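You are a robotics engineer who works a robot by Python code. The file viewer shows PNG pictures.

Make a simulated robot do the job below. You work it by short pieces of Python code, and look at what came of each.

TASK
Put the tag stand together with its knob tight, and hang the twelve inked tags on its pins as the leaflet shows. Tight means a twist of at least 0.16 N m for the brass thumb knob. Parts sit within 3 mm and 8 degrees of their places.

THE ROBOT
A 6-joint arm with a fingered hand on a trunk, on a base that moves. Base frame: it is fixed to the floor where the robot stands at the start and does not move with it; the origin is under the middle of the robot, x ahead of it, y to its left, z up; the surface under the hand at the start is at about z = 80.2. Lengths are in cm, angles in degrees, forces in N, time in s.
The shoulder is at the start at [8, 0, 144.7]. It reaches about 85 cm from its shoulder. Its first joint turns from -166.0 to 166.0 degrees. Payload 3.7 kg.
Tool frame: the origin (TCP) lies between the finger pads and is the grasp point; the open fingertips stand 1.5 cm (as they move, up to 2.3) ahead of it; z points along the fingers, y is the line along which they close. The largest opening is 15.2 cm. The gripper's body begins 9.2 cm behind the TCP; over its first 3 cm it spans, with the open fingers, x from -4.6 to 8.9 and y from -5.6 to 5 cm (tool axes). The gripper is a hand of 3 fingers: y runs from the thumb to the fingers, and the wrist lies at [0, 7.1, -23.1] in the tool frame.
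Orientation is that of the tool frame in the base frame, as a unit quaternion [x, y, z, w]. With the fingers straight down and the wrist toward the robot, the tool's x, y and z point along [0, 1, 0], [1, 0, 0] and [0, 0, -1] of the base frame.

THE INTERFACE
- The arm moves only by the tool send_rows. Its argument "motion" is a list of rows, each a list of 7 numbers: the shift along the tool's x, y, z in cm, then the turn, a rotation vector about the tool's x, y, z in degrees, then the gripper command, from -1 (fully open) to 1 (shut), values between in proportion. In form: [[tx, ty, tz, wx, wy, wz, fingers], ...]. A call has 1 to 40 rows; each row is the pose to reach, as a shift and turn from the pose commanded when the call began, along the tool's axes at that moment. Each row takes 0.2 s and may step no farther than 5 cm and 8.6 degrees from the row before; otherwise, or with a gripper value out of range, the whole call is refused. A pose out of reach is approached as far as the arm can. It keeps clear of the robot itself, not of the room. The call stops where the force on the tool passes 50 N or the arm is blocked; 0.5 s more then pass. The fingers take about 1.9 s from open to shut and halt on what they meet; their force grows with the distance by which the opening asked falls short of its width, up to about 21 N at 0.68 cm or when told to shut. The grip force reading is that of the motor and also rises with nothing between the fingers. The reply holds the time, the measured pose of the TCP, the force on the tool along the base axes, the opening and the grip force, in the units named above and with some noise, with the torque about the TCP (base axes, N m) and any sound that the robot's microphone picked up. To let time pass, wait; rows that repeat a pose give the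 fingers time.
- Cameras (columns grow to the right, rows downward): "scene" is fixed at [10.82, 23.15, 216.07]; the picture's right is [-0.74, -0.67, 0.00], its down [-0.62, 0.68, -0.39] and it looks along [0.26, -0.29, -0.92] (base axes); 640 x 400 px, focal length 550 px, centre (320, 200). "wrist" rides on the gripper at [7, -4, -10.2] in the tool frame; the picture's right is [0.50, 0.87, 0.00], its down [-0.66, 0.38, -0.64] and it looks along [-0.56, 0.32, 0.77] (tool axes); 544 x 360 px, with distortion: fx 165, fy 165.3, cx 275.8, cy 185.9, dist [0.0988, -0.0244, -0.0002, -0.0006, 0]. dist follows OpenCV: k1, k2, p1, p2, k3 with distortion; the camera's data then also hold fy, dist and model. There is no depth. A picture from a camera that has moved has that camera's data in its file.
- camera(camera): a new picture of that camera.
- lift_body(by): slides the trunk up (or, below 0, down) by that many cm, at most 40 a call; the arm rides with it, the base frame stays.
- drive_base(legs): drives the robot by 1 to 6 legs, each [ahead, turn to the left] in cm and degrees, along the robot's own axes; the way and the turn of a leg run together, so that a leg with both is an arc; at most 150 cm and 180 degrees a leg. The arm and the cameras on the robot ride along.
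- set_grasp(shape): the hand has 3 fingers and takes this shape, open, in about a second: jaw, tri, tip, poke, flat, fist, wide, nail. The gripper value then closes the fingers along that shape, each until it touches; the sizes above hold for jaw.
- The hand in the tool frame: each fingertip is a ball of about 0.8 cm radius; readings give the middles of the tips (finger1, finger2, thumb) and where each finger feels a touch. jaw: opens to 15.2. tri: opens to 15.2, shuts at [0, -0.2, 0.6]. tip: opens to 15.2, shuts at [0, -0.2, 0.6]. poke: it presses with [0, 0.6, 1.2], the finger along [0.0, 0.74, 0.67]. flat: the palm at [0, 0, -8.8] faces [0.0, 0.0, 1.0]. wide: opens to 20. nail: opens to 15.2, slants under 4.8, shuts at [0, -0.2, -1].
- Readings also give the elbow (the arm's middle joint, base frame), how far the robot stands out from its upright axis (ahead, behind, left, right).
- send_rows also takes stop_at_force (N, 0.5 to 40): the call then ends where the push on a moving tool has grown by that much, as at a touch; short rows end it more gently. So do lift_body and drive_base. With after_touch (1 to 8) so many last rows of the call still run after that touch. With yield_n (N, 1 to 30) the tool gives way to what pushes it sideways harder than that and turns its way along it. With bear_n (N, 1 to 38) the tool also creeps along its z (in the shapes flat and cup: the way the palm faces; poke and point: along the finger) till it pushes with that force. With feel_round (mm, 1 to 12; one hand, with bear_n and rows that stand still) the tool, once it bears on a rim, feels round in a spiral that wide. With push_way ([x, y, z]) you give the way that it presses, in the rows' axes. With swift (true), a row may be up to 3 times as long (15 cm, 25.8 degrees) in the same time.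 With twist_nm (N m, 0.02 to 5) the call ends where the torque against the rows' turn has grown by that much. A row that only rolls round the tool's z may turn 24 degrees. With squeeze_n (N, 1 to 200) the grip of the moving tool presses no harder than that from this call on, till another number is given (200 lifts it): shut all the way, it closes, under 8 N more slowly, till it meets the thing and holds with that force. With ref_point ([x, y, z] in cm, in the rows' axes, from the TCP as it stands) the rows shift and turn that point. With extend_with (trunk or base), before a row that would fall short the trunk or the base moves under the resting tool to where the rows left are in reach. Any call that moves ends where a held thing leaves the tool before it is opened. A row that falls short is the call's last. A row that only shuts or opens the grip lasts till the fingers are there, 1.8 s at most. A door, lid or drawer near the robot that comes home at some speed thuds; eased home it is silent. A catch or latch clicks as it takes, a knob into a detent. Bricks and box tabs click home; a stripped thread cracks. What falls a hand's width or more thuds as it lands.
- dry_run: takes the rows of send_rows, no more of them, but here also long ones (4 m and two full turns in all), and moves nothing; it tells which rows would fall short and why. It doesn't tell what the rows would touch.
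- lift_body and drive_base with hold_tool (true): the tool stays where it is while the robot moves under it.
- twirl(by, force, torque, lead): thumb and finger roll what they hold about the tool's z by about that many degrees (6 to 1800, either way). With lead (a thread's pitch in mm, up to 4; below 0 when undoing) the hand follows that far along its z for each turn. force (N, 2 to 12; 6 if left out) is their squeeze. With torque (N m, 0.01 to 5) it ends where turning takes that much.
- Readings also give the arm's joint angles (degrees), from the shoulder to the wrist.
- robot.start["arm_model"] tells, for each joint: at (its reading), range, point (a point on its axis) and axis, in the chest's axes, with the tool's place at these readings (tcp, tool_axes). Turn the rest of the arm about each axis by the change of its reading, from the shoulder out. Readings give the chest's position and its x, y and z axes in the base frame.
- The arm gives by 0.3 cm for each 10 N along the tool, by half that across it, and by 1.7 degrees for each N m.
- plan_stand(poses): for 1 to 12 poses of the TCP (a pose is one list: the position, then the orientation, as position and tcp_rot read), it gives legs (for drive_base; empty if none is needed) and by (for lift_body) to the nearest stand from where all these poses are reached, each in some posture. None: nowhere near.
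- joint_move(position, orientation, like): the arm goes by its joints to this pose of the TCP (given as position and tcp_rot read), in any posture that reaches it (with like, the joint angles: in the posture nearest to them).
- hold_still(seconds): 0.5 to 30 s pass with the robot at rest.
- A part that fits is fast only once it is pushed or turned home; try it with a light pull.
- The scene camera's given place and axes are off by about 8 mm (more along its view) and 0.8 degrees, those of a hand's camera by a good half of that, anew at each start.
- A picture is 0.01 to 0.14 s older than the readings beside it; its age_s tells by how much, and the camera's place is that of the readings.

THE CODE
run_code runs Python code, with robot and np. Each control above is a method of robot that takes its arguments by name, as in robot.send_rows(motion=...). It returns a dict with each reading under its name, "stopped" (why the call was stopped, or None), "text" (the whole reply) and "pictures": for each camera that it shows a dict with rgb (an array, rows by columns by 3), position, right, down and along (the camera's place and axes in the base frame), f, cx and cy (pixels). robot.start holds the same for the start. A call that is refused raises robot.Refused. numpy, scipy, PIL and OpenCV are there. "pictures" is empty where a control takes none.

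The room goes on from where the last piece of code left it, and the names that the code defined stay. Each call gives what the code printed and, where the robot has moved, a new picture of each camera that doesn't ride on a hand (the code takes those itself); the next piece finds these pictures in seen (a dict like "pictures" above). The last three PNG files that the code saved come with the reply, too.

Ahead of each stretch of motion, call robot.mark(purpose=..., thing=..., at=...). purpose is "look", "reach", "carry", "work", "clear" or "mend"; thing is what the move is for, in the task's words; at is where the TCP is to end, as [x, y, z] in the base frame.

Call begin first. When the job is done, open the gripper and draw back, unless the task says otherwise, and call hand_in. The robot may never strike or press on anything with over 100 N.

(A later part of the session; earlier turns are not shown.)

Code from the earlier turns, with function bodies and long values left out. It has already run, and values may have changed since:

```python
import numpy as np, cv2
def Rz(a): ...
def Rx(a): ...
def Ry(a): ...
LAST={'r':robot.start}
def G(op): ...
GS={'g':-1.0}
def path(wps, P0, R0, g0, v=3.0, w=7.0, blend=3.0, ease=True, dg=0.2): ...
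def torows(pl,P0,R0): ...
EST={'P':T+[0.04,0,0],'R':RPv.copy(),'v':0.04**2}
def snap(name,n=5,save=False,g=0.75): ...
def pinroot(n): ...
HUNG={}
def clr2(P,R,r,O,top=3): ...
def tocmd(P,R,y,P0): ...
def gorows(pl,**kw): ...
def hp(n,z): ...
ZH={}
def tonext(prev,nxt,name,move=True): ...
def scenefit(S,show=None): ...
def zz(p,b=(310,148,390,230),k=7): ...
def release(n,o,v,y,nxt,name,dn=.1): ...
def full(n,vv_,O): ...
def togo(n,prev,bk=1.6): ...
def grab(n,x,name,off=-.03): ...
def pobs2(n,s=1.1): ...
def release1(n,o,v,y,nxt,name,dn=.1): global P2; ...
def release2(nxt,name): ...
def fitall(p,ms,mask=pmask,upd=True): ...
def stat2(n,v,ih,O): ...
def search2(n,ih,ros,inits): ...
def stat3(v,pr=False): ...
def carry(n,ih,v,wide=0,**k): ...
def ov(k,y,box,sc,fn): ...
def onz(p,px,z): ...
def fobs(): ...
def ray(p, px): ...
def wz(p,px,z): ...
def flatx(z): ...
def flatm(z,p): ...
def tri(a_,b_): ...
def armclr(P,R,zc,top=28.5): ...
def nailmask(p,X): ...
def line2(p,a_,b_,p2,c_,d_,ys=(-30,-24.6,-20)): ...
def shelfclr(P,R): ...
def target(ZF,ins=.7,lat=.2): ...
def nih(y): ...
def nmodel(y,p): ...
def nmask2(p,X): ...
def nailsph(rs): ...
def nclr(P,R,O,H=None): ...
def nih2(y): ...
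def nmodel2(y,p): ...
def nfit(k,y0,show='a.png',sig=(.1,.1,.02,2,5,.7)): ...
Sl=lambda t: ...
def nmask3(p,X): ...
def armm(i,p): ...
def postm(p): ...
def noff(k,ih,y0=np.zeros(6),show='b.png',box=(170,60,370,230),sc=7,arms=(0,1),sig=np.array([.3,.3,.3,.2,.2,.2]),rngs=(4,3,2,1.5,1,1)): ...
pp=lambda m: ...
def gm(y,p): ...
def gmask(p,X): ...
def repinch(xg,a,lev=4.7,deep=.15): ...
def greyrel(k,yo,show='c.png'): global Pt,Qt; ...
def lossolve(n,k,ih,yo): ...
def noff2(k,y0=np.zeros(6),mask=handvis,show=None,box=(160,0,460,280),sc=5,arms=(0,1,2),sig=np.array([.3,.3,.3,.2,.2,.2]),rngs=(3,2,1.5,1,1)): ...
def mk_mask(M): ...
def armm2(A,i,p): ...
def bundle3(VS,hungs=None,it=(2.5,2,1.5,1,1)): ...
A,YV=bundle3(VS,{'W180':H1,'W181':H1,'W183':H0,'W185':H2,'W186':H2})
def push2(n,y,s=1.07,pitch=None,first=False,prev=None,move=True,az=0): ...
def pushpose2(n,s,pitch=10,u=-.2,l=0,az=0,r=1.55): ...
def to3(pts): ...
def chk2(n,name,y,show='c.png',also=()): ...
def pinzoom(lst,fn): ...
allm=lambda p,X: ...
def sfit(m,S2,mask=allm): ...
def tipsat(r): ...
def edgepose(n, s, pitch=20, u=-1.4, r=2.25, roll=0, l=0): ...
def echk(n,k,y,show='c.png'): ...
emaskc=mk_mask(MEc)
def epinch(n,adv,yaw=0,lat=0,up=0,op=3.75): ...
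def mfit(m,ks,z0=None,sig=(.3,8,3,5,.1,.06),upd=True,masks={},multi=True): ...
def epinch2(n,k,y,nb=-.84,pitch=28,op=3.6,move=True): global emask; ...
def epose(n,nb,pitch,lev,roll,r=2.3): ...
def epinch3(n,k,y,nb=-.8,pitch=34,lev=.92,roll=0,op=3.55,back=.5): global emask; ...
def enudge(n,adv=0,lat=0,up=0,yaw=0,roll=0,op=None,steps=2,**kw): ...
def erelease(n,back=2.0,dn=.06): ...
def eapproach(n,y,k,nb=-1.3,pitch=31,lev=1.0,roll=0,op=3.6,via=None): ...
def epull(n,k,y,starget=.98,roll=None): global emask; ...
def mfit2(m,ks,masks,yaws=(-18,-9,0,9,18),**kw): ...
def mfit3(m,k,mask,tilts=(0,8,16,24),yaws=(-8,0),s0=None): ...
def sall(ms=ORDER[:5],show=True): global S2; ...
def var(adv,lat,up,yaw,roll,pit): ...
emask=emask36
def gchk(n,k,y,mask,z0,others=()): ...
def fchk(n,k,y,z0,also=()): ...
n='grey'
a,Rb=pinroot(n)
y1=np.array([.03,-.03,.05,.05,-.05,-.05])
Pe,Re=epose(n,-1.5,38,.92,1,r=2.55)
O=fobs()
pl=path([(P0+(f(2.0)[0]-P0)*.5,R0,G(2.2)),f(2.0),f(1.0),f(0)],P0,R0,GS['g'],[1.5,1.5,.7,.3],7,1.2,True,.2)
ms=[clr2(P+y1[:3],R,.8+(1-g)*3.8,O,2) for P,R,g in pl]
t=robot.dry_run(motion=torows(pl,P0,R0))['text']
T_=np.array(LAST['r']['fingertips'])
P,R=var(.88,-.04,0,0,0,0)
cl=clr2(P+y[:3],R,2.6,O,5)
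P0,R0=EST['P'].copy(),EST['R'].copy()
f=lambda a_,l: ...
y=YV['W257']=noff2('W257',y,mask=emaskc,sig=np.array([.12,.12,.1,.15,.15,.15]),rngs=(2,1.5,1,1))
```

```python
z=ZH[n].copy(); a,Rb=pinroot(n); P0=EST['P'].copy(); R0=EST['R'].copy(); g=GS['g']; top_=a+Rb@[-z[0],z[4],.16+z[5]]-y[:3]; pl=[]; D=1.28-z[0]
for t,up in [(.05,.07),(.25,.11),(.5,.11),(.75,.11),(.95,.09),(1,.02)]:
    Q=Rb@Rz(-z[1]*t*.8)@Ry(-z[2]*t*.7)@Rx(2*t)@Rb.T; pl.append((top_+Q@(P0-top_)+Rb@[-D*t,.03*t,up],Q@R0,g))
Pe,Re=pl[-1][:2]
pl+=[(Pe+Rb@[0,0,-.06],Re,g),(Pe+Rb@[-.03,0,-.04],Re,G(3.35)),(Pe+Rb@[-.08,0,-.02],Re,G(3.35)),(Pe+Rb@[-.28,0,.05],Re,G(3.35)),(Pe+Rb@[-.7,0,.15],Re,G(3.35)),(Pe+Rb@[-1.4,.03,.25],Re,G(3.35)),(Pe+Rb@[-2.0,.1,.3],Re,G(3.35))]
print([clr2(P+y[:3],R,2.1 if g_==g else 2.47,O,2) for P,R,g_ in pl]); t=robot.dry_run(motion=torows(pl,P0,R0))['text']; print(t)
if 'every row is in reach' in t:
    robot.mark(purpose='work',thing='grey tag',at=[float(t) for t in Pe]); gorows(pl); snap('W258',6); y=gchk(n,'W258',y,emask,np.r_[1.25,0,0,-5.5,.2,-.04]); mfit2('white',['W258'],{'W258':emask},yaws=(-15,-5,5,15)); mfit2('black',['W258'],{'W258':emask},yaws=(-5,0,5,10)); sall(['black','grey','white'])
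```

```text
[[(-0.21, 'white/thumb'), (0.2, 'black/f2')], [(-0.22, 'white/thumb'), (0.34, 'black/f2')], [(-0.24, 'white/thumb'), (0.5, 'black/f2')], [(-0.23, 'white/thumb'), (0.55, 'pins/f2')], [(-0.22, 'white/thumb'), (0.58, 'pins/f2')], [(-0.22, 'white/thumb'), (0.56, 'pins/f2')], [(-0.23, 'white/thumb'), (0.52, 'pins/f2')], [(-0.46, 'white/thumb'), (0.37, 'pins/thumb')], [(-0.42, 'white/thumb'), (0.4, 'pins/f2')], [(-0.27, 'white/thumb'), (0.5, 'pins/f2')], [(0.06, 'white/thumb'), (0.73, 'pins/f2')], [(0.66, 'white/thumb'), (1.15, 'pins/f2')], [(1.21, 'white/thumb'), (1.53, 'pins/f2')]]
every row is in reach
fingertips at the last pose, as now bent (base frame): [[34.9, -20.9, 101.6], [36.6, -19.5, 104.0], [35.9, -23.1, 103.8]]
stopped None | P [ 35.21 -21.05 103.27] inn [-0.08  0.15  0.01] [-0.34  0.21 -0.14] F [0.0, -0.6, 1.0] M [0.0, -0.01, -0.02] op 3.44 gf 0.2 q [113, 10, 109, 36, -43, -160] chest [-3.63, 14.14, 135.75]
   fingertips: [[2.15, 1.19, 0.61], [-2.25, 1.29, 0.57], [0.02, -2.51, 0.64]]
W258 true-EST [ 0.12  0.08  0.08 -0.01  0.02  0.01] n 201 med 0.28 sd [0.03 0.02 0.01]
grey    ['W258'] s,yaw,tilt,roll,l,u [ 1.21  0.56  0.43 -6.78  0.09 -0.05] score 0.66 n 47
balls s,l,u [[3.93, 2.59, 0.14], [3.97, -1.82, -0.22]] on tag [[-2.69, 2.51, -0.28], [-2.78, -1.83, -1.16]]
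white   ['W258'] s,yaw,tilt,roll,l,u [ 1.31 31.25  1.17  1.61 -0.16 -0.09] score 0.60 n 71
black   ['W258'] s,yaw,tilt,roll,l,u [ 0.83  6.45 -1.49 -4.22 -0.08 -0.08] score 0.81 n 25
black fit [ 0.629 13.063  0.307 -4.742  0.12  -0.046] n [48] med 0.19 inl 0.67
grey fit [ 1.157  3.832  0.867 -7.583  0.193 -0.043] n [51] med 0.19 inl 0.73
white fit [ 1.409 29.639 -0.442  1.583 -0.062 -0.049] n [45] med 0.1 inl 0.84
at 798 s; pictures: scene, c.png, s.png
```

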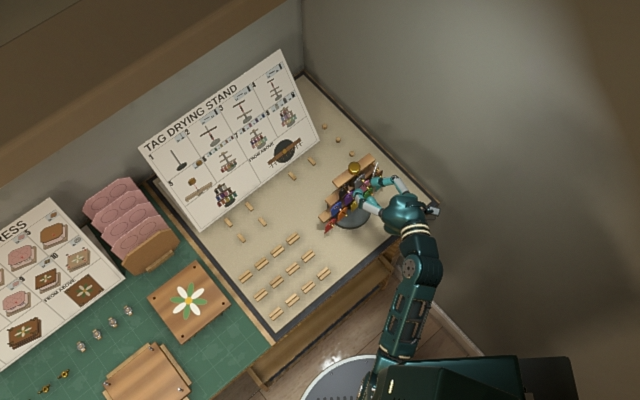

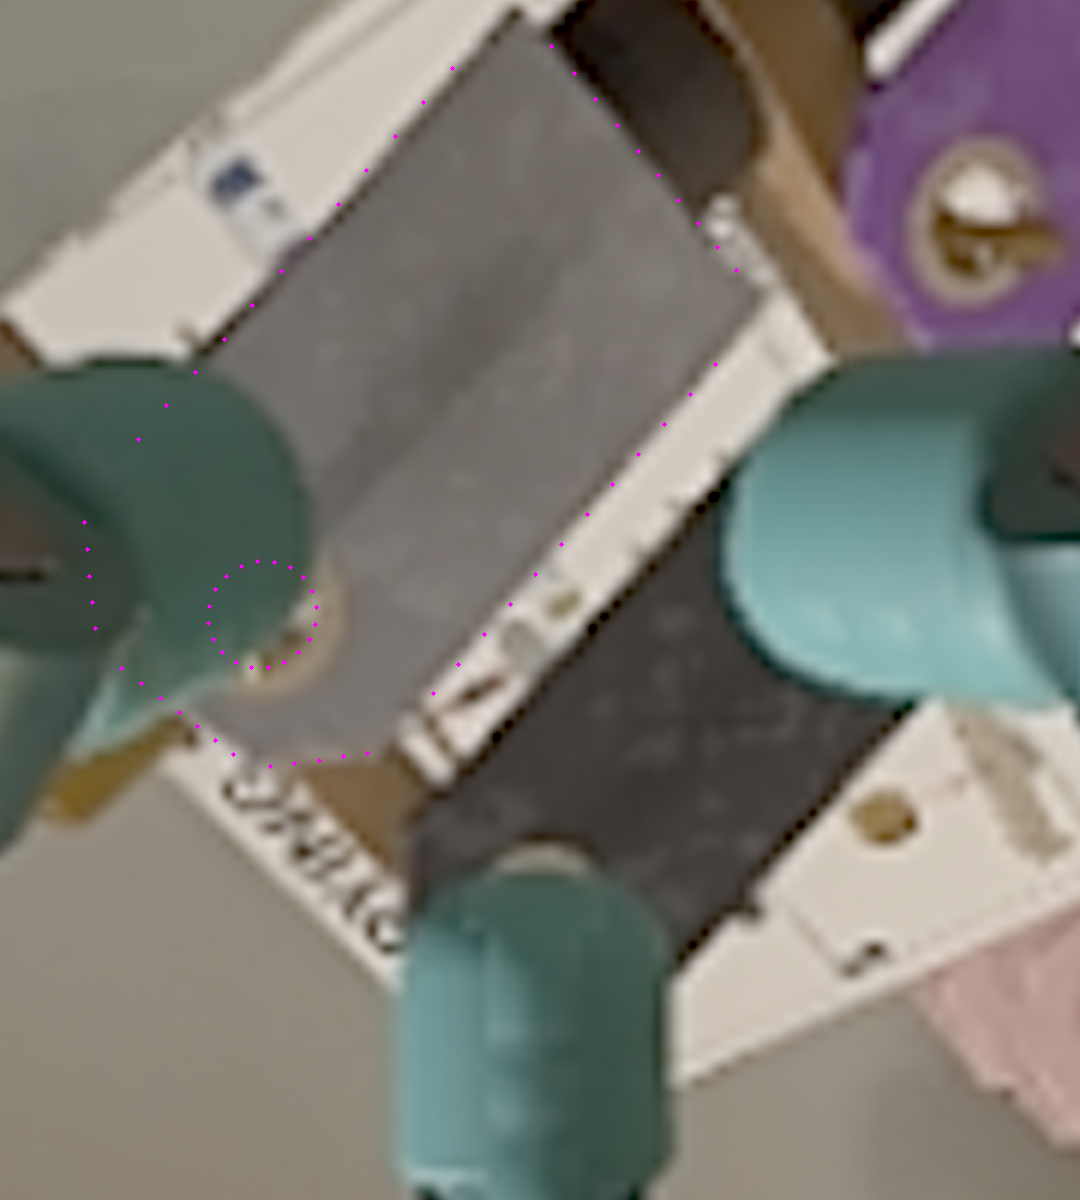

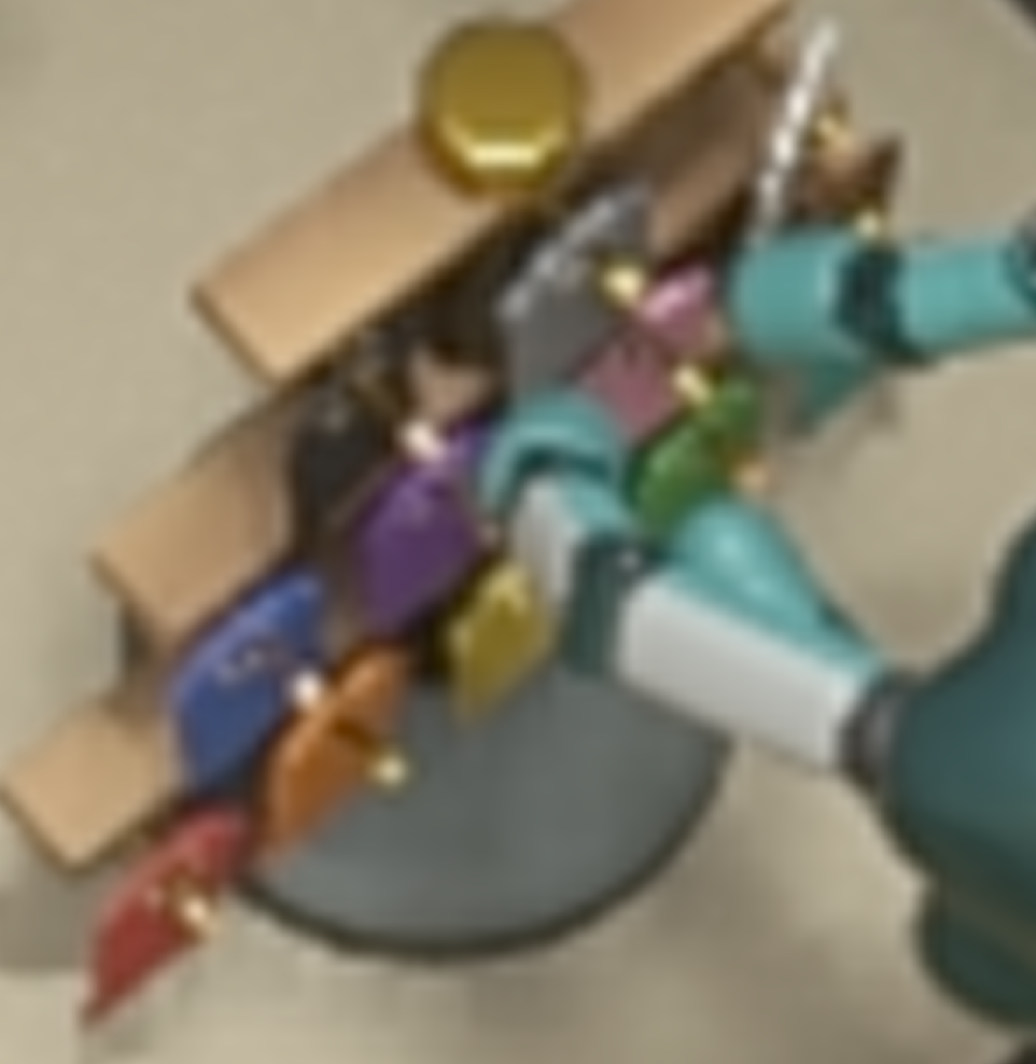

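```python
ZH['grey']=np.array([1.19,1.5,0,-6.5,.18,-.04]); ZH['white']=np.array([1.37,30,0,1.6,-.08,-.04]); ZH['black']=np.array([.62,10,0,-4.7,.14,-.04])
for m in HUNG: HUNG[m]=hp(m,ZH[m])
n='black'; a,Rb=pinroot(n); P0,R0=EST['P'].copy(),EST['R'].copy(); y1=np.array([.06,.07,.03,-.05,-.05,-.05]); z0=ZH[n].copy(); ZH[n][1]=6; Pe,Re=epose(n,-1.55,38,.92,-1,r=2.55); Pf,Rf=epose(n,-.62,38,.92,-1,r=2.55); ZH[n]=z0; O=fobs(); O.pop(n); print(clr2(Pf,Rf,2.55,O,4))
f=lambda ds:(*tocmd(Pe-Rb[:,0]*ds,Re,y1,P0),G(3.5))
pl=path([f(1.8),f(.8),f(0)],P0,R0,GS['g'],[1.5,.7,.35],7,1.2,True,.2)
ms=[clr2(P+y1[:3],R,.8+(1-g)*3.8,O,2) for P,R,g in pl]; t=robot.dry_run(motion=torows(pl,P0,R0))['text']; print(ms,t)
if all(v_>.2 for m_ in ms for v_,k_ in m_ if not k_.startswith('grey')) and 'every row is in reach' in t:
    robot.mark(purpose='mend',thing='black tag',at=[float(t) for t in pl[-1][0]]); gorows(pl); snap('W259',6); y=gchk(n,'W259',y1,emask,ZH[n]); mfit2('grey',['W259'],{'W259':emask},yaws=(-10,0))
```

```text
[(-0.48, 'grey/thumb'), (0.19, 'stand/thumb'), (0.51, 'pins/thumb'), (3.07, 'white/thumb')]
[[(1.14, 'pins/thumb'), (1.7, 'white/thumb')], [(0.61, 'pins/thumb'), (1.82, 'grey/thumb')], [(1.0, 'pins/thumb'), (1.64, 'grey/thumb')], [(1.02, 'pins/thumb'), (1.24, 'grey/thumb')], [(0.68, 'grey/thumb'), (0.69, 'pins/thumb')], [(0.33, 'grey/thumb'), (0.56, 'pins/thumb')], [(0.04, 'grey/thumb'), (0.5, 'pins/thumb')], [(-0.07, 'grey/thumb'), (0.49, 'pins/thumb')]] every row is in reach
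fingertips at the last pose, as now bent (base frame): [[36.6, -17.6, 101.0], [39.0, -15.5, 103.9], [38.7, -19.8, 104.0]]
stopped None | P [ 37.64 -17.63 103.33] inn [ 0.14 -0.08  0.04] [-0.3  -0.24 -0.13] F [-1.1, 0.9, -0.6] M [0.0, -0.02, -0.02] op 3.62 gf 0.1 q [107, 11, 113, 31, -51, -162] chest [-3.62, 14.14, 135.75]
   fingertips: [[2.24, 1.29, 0.65], [-2.25, 1.29, 0.57], [0.07, -2.67, 0.65]]
W259 true-EST [ 0.08 -0.09  0.13  0.03 -0.2  -0.05] n 181 med 0.31 sd [0.02 0.01 0.01]
black   ['W259'] s,yaw,tilt,roll,l,u [ 0.6   8.19  1.3  -5.02  0.08 -0.02] score 0.61 n 60
balls s,l,u [[2.27, 2.01, -0.1], [1.75, -2.55, -0.08]] on tag [[-1.38, 2.16, -0.67], [-1.51, -2.41, -1.06]]
grey    ['W259'] s,yaw,tilt,roll,l,u [ 1.02 -5.55  2.05 -7.26  0.11 -0.01] score 0.64 n 62
at 800 s; pictures: scene, c.png
```

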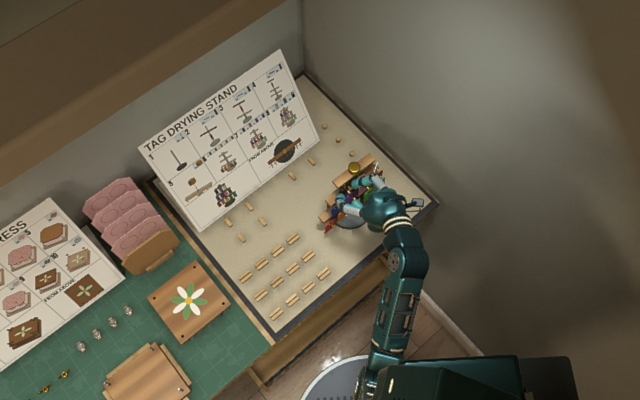

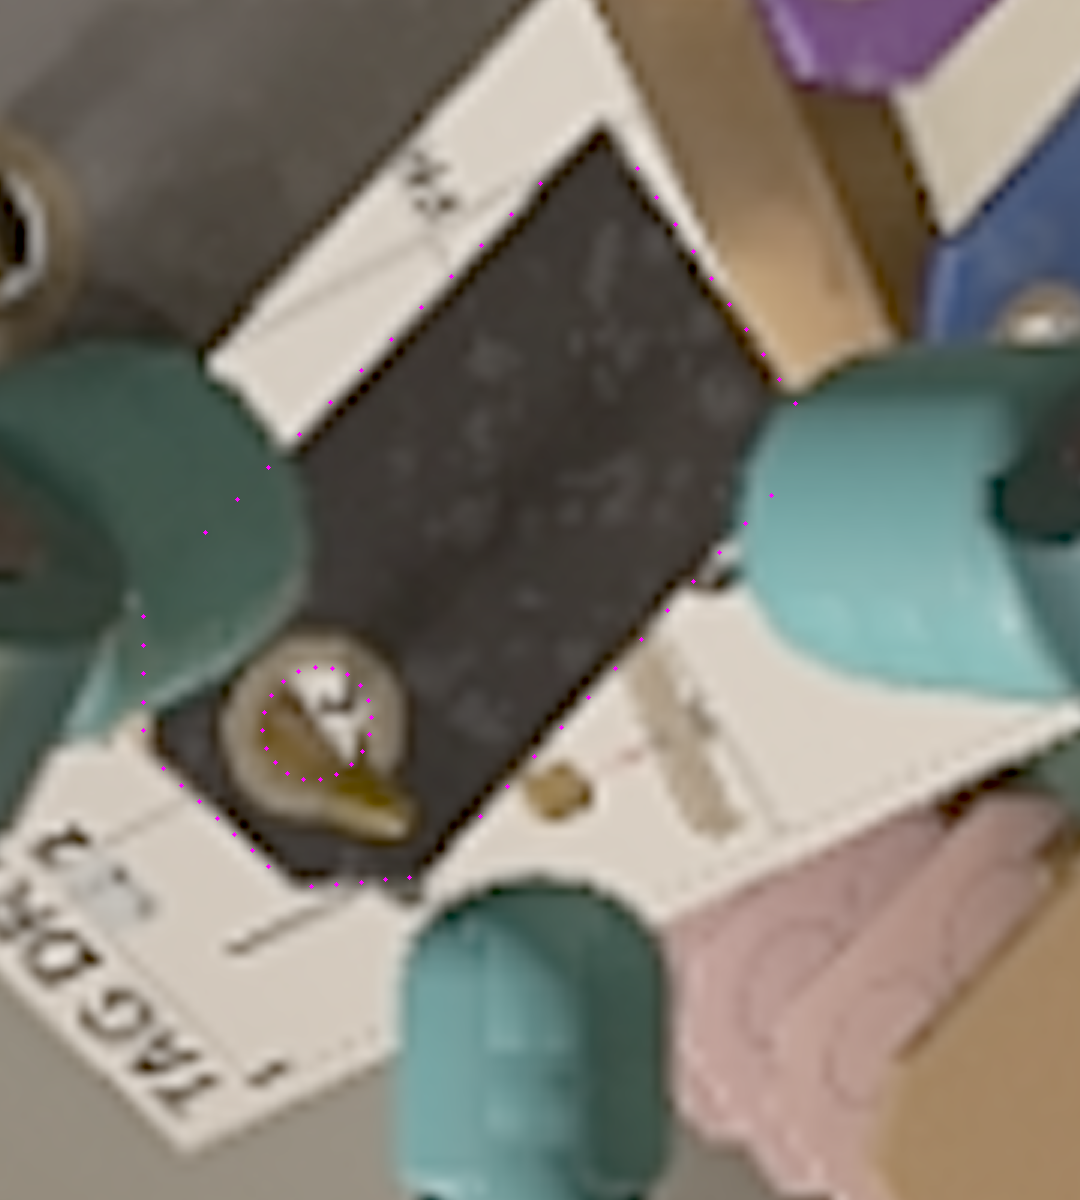

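```python
P0,R0=EST['P'].copy(),EST['R'].copy(); T_=np.array(LAST['r']['fingertips']); m=(T_[1]+T_[2])/2
pl=[(*var(a_,l,0,yw,0,0),GS['g']) for a_,l,yw in [(.12,.2,-2),(.33,.27,-4),(.53,.27,-4.3),(.68,.27,-4.3)]]; print(clr2(pl[-1][0]+y[:3],pl[-1][1],2.6,O,4))
robot.mark(purpose='mend',thing='black tag',at=[float(t) for t in pl[-1][0]]); gorows(pl); snap('W260',6); y=gchk(n,'W260',y,emask,ZH[n]); mfit2('grey',['W260'],{'W260':emask},yaws=(-15,-7))
```

```text
[(-0.33, 'grey/thumb'), (0.47, 'stand/thumb'), (0.5, 'pins/thumb'), (3.17, 'white/thumb')]
stopped None | P [ 38.37 -17.39 103.33] inn [ 0.01 -0.05 -0.01] [-0.15 -0.11  0.48] F [0.1, -0.5, 0.1] M [-0.02, -0.02, 0.01] op 3.62 gf 0.1 q [104, 10, 114, 22, -49, -155] chest [-3.62, 14.12, 135.75]
   fingertips: [[2.24, 1.29, 0.65], [-2.25, 1.29, 0.57], [0.07, -2.67, 0.65]]
W260 true-EST [ 0.03  0.04  0.07 -0.06 -0.12 -0.01] n 177 med 0.36 sd [0.03 0.01 0.01]
black   ['W260'] s,yaw,tilt,roll,l,u [ 0.58  7.45  1.6  -5.42  0.12 -0.03] score 0.64 n 59
balls s,l,u [[1.49, 2.39, -0.17], [1.3, -2.19, -0.15]] on tag [[-0.61, 2.39, -0.68], [-1.01, -2.16, -1.1]]
grey    ['W260'] s,yaw,tilt,roll,l,u [  1.04 -10.72   0.43  -7.41   0.12  -0.01] score 0.64 n 65
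at 802 s; pictures: scene, c.png
```

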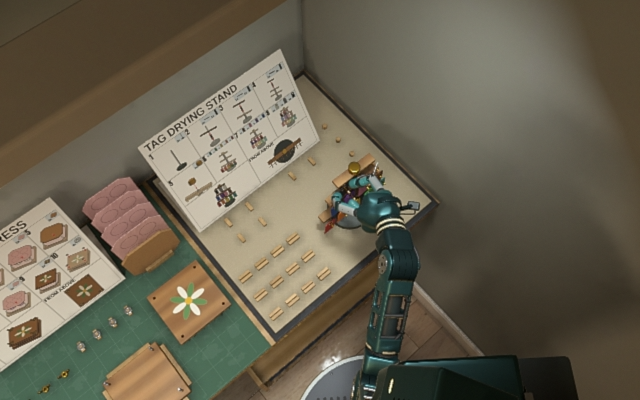

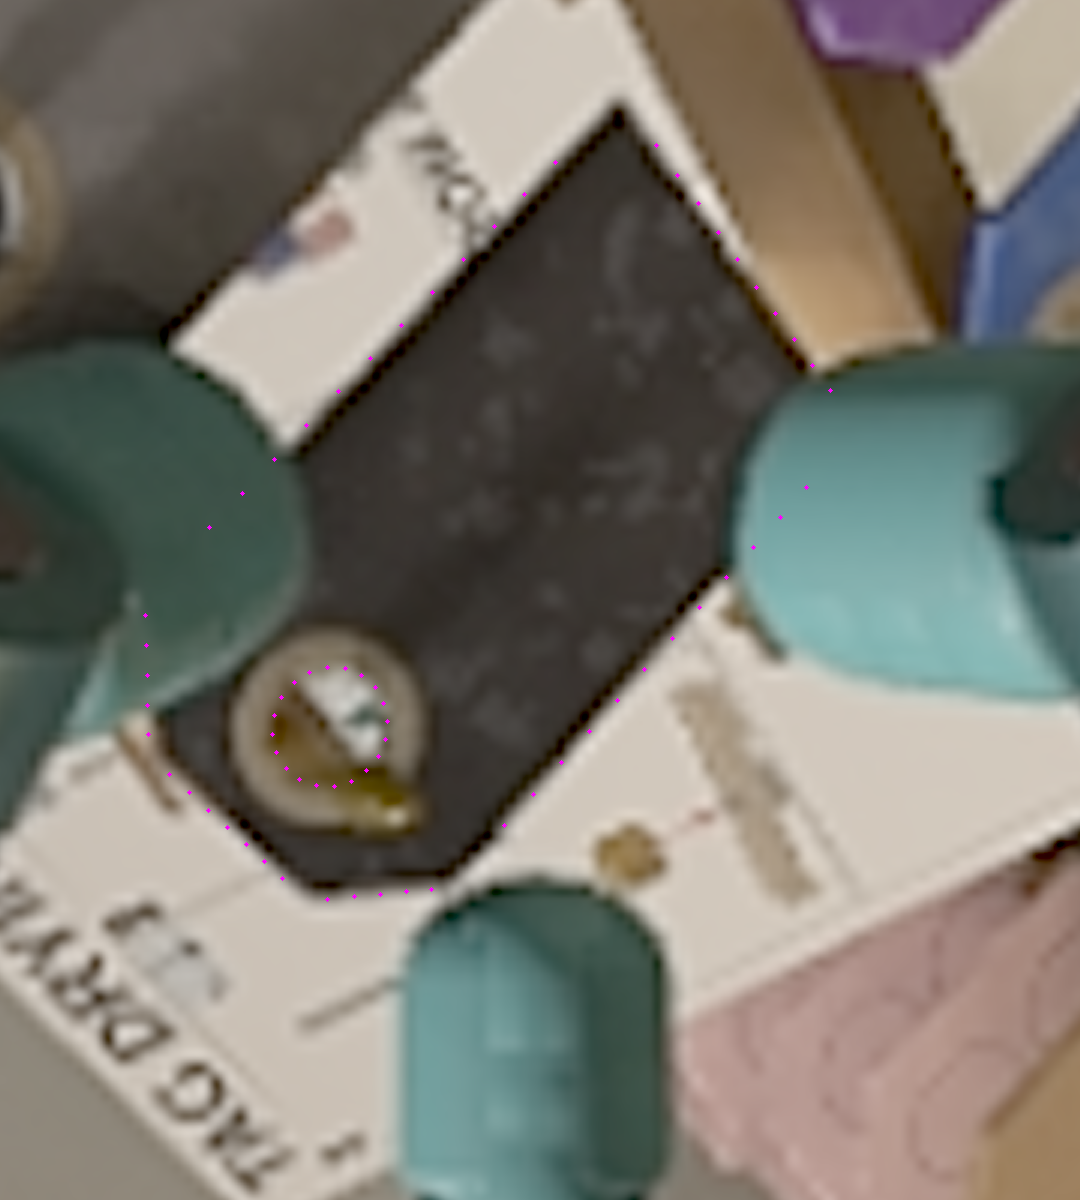

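```python
P0,R0=EST['P'].copy(),EST['R'].copy(); f=lambda a_,l:P0+Rb@[a_,l,-.03]
robot.mark(purpose='reach',thing='black tag',at=[float(t) for t in f(.24,-.06)])
r=gorows([(f(.15,-.02),R0,GS['g']),(f(.22,-.05),R0,G(2.35)),(f(.24,-.06),R0,G(2.35)),(f(.24,-.06),R0,G(2.35)),(f(.24,-.06),R0,G(2.35))],squeeze_n=3)
snap('W261',6); y=YV['W261']=noff2('W261',y,mask=emaskc,sig=np.array([.12,.12,.1,.15,.15,.15]),rngs=(2,1.5,1,1)); mfit2('grey',['W261'],{'W261':emaskc},yaws=(-15,-7)); mfit3(n,'W261',emaskc,tilts=(0,8,16,24),yaws=(3,),s0=.55)
```

```text
stopped None | P [ 38.61 -17.53 103.33] inn [ 0.05 -0.11  0.09] [-0.09 -0.1   0.29] F [0.2, 0.5, 1.4] M [-0.02, -0.03, -0.03] op 2.9 gf 3.0 q [104, 10, 114, 22, -48, -155] chest [-3.63, 14.15, 135.75]
   mean force: [0.06, 0.22, 0.55] | fingertips: [[1.56, 0.99, 0.35], [-1.67, 0.98, 0.47], [-0.12, -2.17, 0.57]] | touch: [-, [-1.83, 0.61, 1.32], [-0.27, -2.23, 1.36]]
W261 true-EST [ 0.06 -0.    0.05 -0.09 -0.12 -0.06] n 171 med 0.32 sd [0.03 0.01 0.01]
grey    ['W261'] s,yaw,tilt,roll,l,u [  1.03 -13.56   0.14  -7.26   0.13  -0.02] score 0.68 n 64
black   ['W261'] s,yaw,tilt,roll,l,u [ 0.44  0.18 17.25 -9.96 -0.06  0.01] score 0.63 n 54
 balls on tag [[-0.81, 1.89, -1.11], [-0.55, -1.6, -1.44]]
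at 803 s; pictures: scene, c.png
```

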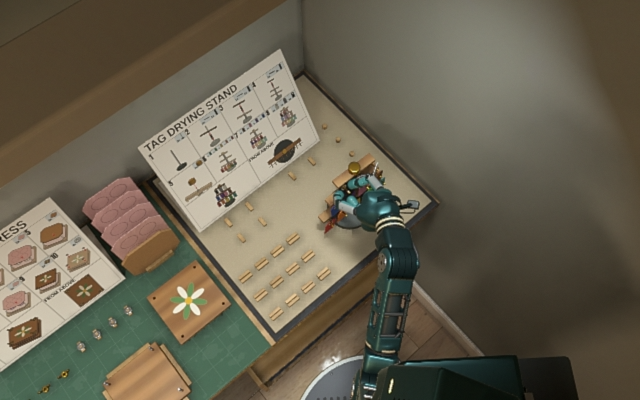

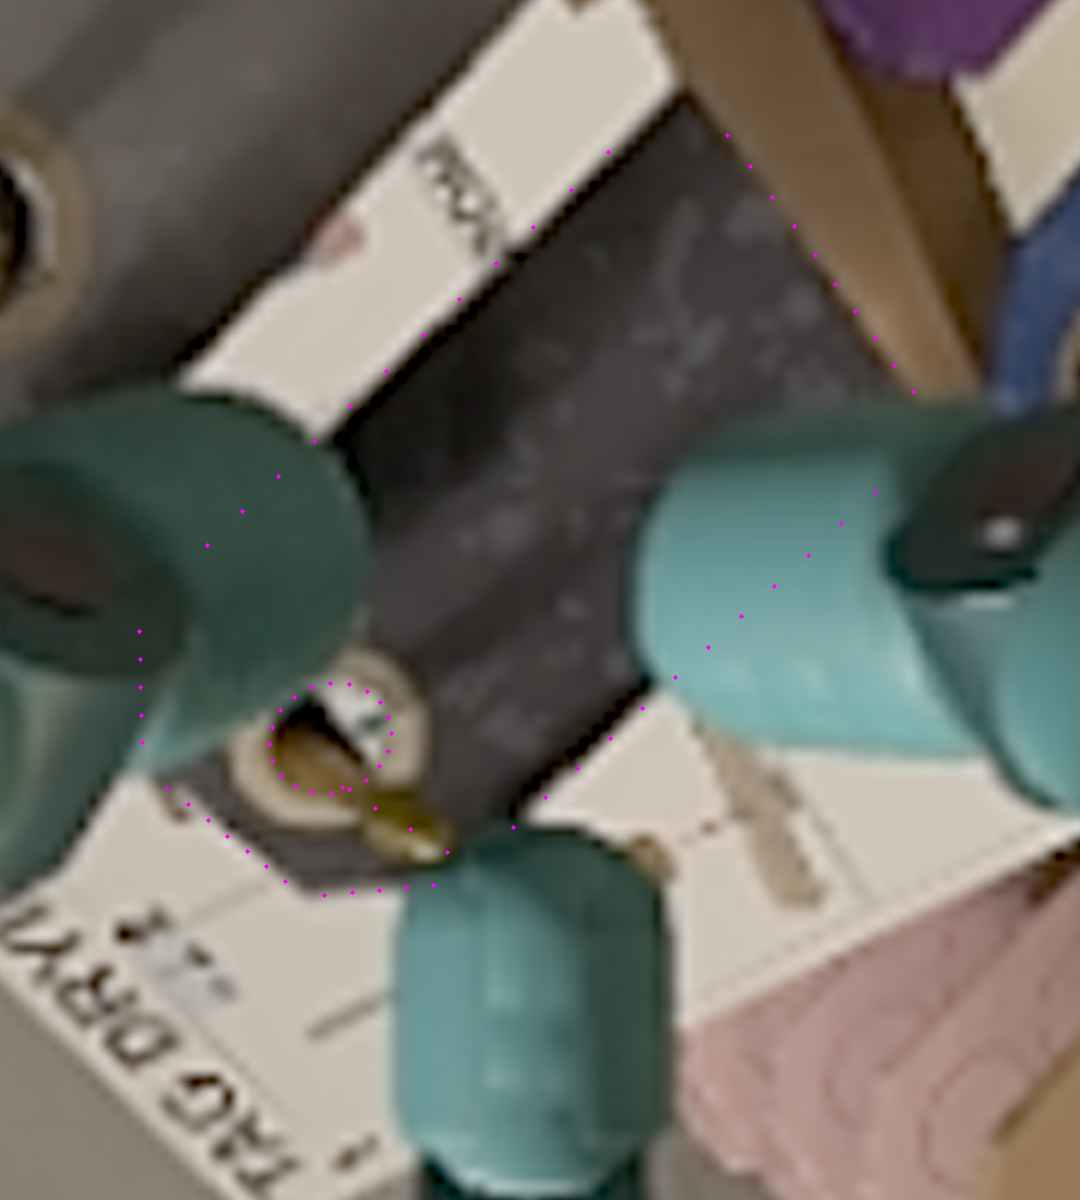

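```python
z=ZH[n].copy(); a,Rb=pinroot(n); P0=EST['P'].copy(); R0=EST['R'].copy(); g=GS['g']; top_=a+Rb@[-z[0],z[4],.16+z[5]]-y[:3]; pl=[]; D=1.07-z[0]
for t,up in [(.05,.06),(.25,.1),(.5,.1),(.75,.1),(.95,.08),(1,.0)]:
    Q=Rb@Rz(-1.0*t)@Ry(-z[2]*t*.7)@Rx(4.5*t)@Rb.T; pl.append((top_+Q@(P0-top_)+Rb@[-D*t,.17*t,up],Q@R0,g))
Pe,Re=pl[-1][:2]
pl+=[(Pe+Rb@[0,0,-.06],Re,g),(Pe+Rb@[-.03,.03,-.04],Re,G(3.4)),(Pe+Rb@[-.08,.04,-.02],Re,G(3.4)),(Pe+Rb@[-.28,.04,.05],Re,G(3.4)),(Pe+Rb@[-.7,.04,.15],Re,G(3.4)),(Pe+Rb@[-1.4,.03,.25],Re,G(3.4)),(Pe+Rb@[-2.1,-.1,.3],Re,G(2.6))]
print([clr2(P+y[:3],R,2.1 if g_==g else 2.5,O,2) for P,R,g_ in pl]); t=robot.dry_run(motion=torows(pl,P0,R0))['text']; print(t)
if 'every row is in reach' in t:
    robot.mark(purpose='work',thing='black tag',at=[float(t) for t in Pe]); gorows(pl); snap('W262',6); y=gchk(n,'W262',y,emaskc,np.r_[1.0,0,0,-5.5,.2,-.04]); mfit2('grey',['W262'],{'W262':emaskc},yaws=(-15,-7)); sall(['black','grey','white'])
```

```text
[[(-0.18, 'grey/thumb'), (0.42, 'stand/thumb')], [(-0.12, 'grey/thumb'), (0.53, 'stand/thumb')], [(-0.06, 'grey/thumb'), (0.6, 'pins/thumb')], [(0.03, 'grey/thumb'), (0.54, 'pins/thumb')], [(0.11, 'grey/thumb'), (0.51, 'pins/thumb')], [(0.12, 'grey/thumb'), (0.47, 'pins/thumb')], [(0.11, 'grey/thumb'), (0.44, 'pins/thumb')], [(-0.11, 'grey/thumb'), (0.27, 'pins/thumb')], [(-0.06, 'grey/thumb'), (0.31, 'pins/thumb')], [(0.1, 'grey/thumb'), (0.43, 'pins/thumb')], [(0.46, 'grey/thumb'), (0.71, 'pins/thumb')], [(1.06, 'grey/thumb'), (1.09, 'pins/thumb')], [(1.51, 'pins/thumb'), (1.68, 'grey/thumb')]]
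every row is in reach
fingertips at the last pose, as now bent (base frame): [[35.8, -16.7, 101.5], [37.2, -15.3, 104.0], [36.8, -18.8, 103.8]]
stopped None | P [ 36.13 -16.96 103.2 ] inn [-0.16 -0.04 -0.13] [ 0.1   0.18 -0.06] F [-0.5, -0.4, 0.5] M [0.01, 0.02, 0.0] op 2.79 gf 0.0 q [110, 4, 112, 41, -38, -162] chest [-3.63, 14.14, 135.75]
   fingertips: [[1.71, 0.97, 0.48], [-1.89, 1.12, 0.47], [0.04, -2.15, 0.55]]
W262 true-EST [-0.01 -0.01 -0.1  -0.08  0.05 -0.03] n 169 med 0.31 sd [0.02 0.01 0.01]
black   ['W262'] s,yaw,tilt,roll,l,u [ 1.19  5.54  0.4  -6.45  0.15 -0.07] score 0.80 n 40
balls s,l,u [[4.14, 2.0, -0.24], [3.98, -1.78, -0.5]] on tag [[-2.76, 2.16, -0.69], [-2.97, -1.57, -1.38]]
grey    ['W262'] s,yaw,tilt,roll,l,u [  1.12 -13.7    0.55  -6.67   0.13  -0.02] score 0.66 n 70
black fit [ 1.322 12.008 -0.267 -6.35   0.221 -0.049] n [49] med 0.17 inl 0.65
grey fit [  1.049 -12.273   0.107  -7.481   0.187  -0.043] n [48] med 0.09 inl 0.9
white fit [ 1.419 30.506  0.256  1.651 -0.053 -0.051] n [47] med 0.09 inl 0.85
at 807 s; pictures: scene, c.png, s.png
```

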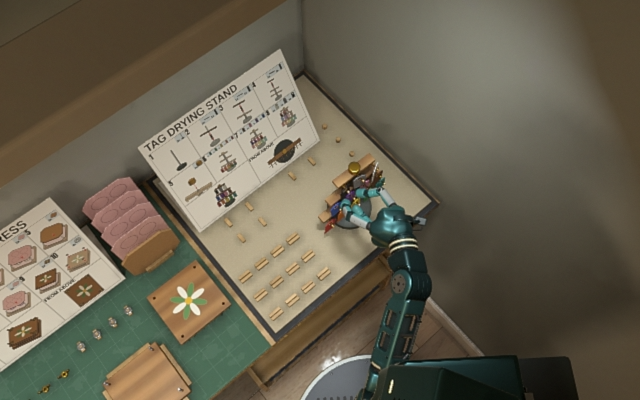

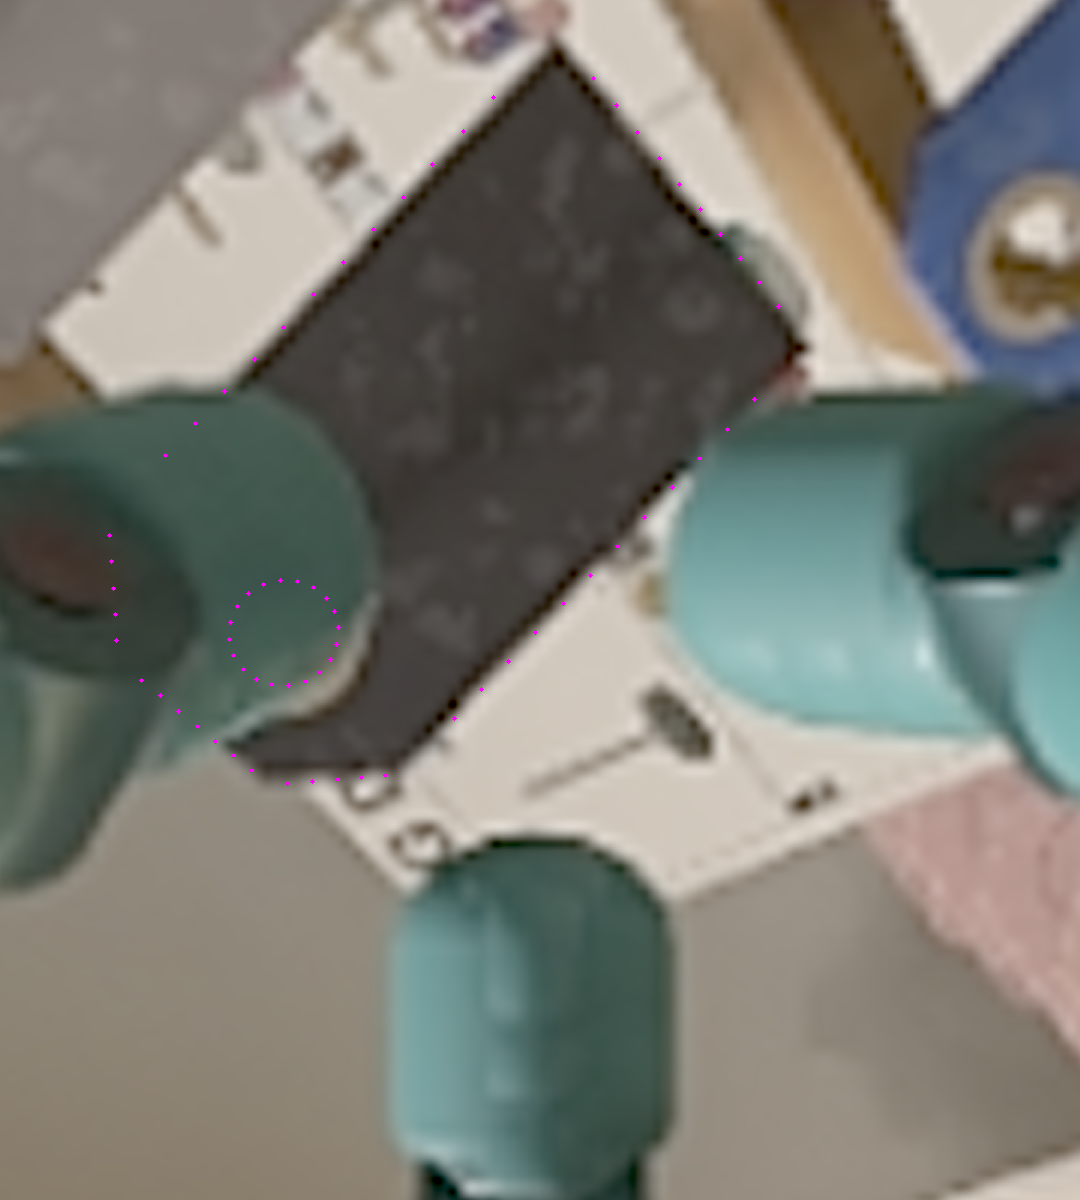

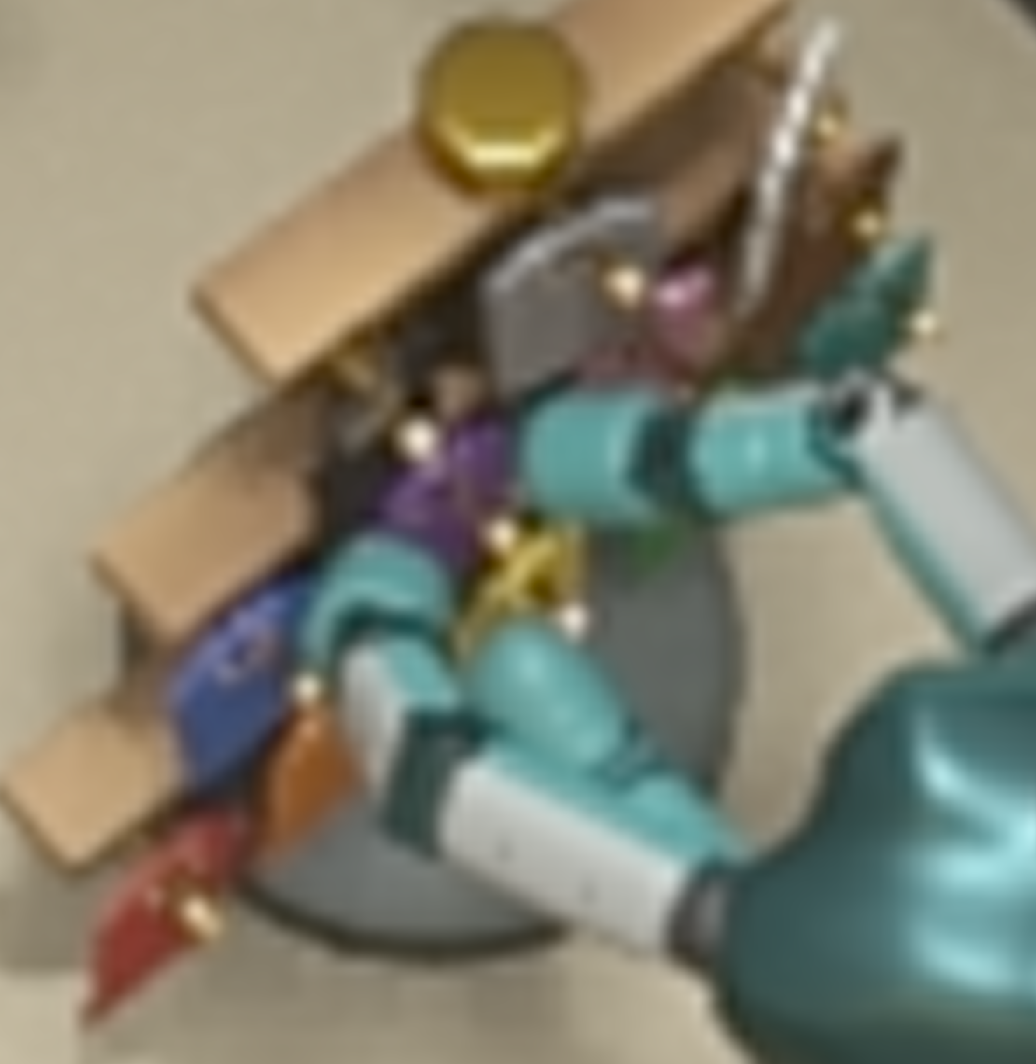

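```python
ZH['grey']=np.array([1.08,-13,0,-7,.17,-.04]); ZH['white']=np.array([1.4,30,0,1.6,-.06,-.04]); ZH['black']=np.array([1.2,7,0,-6.4,.18,-.04])
for m in HUNG: HUNG[m]=hp(m,ZH[m])
TIPS=np.array([[1.4,.8,.62],[-1.39,.79,.6],[0,-1.62,.6]])
def push3(n,y1,s,pitch=35,u=.1,l=.08,prev=None,s0=2.0,vs=.22):
    P0,R0=EST['P'].copy(),EST['R'].copy(); O=fobs(); O.pop(n); O.pop(prev,None); Rb=pinroot(n)[1]; f=lambda s:(*tocmd(*pushpose2(n,s,pitch,u=u,l=l),y1,P0),G(1.55))
    if prev: w,vv=[(P0-Rb[:,0]*.35,R0,None),(P0-Rb[:,0]*2.2,R0,None),f(3.35),f(s0),f(s)],[.4,1.0,1.7,.7,vs]
    else: w,vv=[f(3.0),f(s0),f(s)],[.6,.6,vs]
    pl=path(w,P0,R0,GS['g'],vv,7,1.2,True,.2); ms=[clr2(P+y1[:3],R,max(1.6,.8+(1-g)*3.8),O,1)[0] for P,R,g in pl]; t=robot.dry_run(motion=torows(pl,P0,R0))['text']; print(ms,t[:200])
    if min(ms)[0]>.1 and 'every row is in reach' in t:
        robot.mark(purpose='work',thing=n+' tag',at=[float(t) for t in pl[-1][0]]); gorows(pl); return True
    print('NOT MOVED')
n='black'; y1=np.array([.05,0,0,-.05,-.05,-.03])
if push3(n,y1,1.33): y=fchk(n,'W263',y1,np.r_[1.03,0,0,-6,.18,-.04],['grey']); sall(['black','grey','white'])
```

```text
[(1.28, 'pins/thumb'), (1.07, 'pins/thumb'), (0.76, 'pins/thumb'), (0.51, 'pins/thumb'), (0.43, 'pins/thumb'), (0.4, 'pins/thumb'), (0.36, 'pins/thumb'), (0.33, 'pins/thumb')] every row is in reach
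fingertips at the last pose, as now bent (base frame): [[37.2, -17.1, 102.1], [39.1, -15.5, 104.5], [38.6, -19.2, 104.5]]
stopped None | P [ 37.87 -17.25 104.  ] inn [0.   0.09 0.04] [ 0.05 -0.32 -0.03] F [-0.7, 0.7, -0.2] M [0.02, -0.01, 0.0] op 1.48 gf 0.0 q [104, 8, 116, 22, -47, -152] chest [-3.61, 14.14, 135.75]
   fingertips: [[1.32, 0.83, 0.58], [-1.26, 0.92, 0.63], [0.05, -1.53, 0.61]]
W263 true-EST [ 0.12  0.03 -0.    0.15 -0.12  0.01] n 191 med 0.26 sd [0.02 0.01 0.01]
 tips s,l,u [[2.64, 0.22, -1.82], [1.35, 1.59, -0.05], [1.31, -1.19, 0.03]]
black   ['W263'] s,yaw,tilt,roll,l,u [ 1.05  2.62  0.91 -6.26  0.12 -0.06] score 0.73 n 26
grey    ['W263'] s,yaw,tilt,roll,l,u [  0.99 -13.45   0.29  -6.21   0.1   -0.04] score 0.70 n 71
black fit [ 1.081 13.258 -0.073 -5.964  0.218 -0.05 ] n [44] med 0.21 inl 0.73
grey fit [  1.039 -13.074  -0.329  -8.282   0.183  -0.04 ] n [45] med 0.12 inl 0.71
white fit [ 1.418 30.474 -0.208  1.635 -0.058 -0.05 ] n [47] med 0.11 inl 0.81
at 809 s; pictures: scene, c.png, s.png
```

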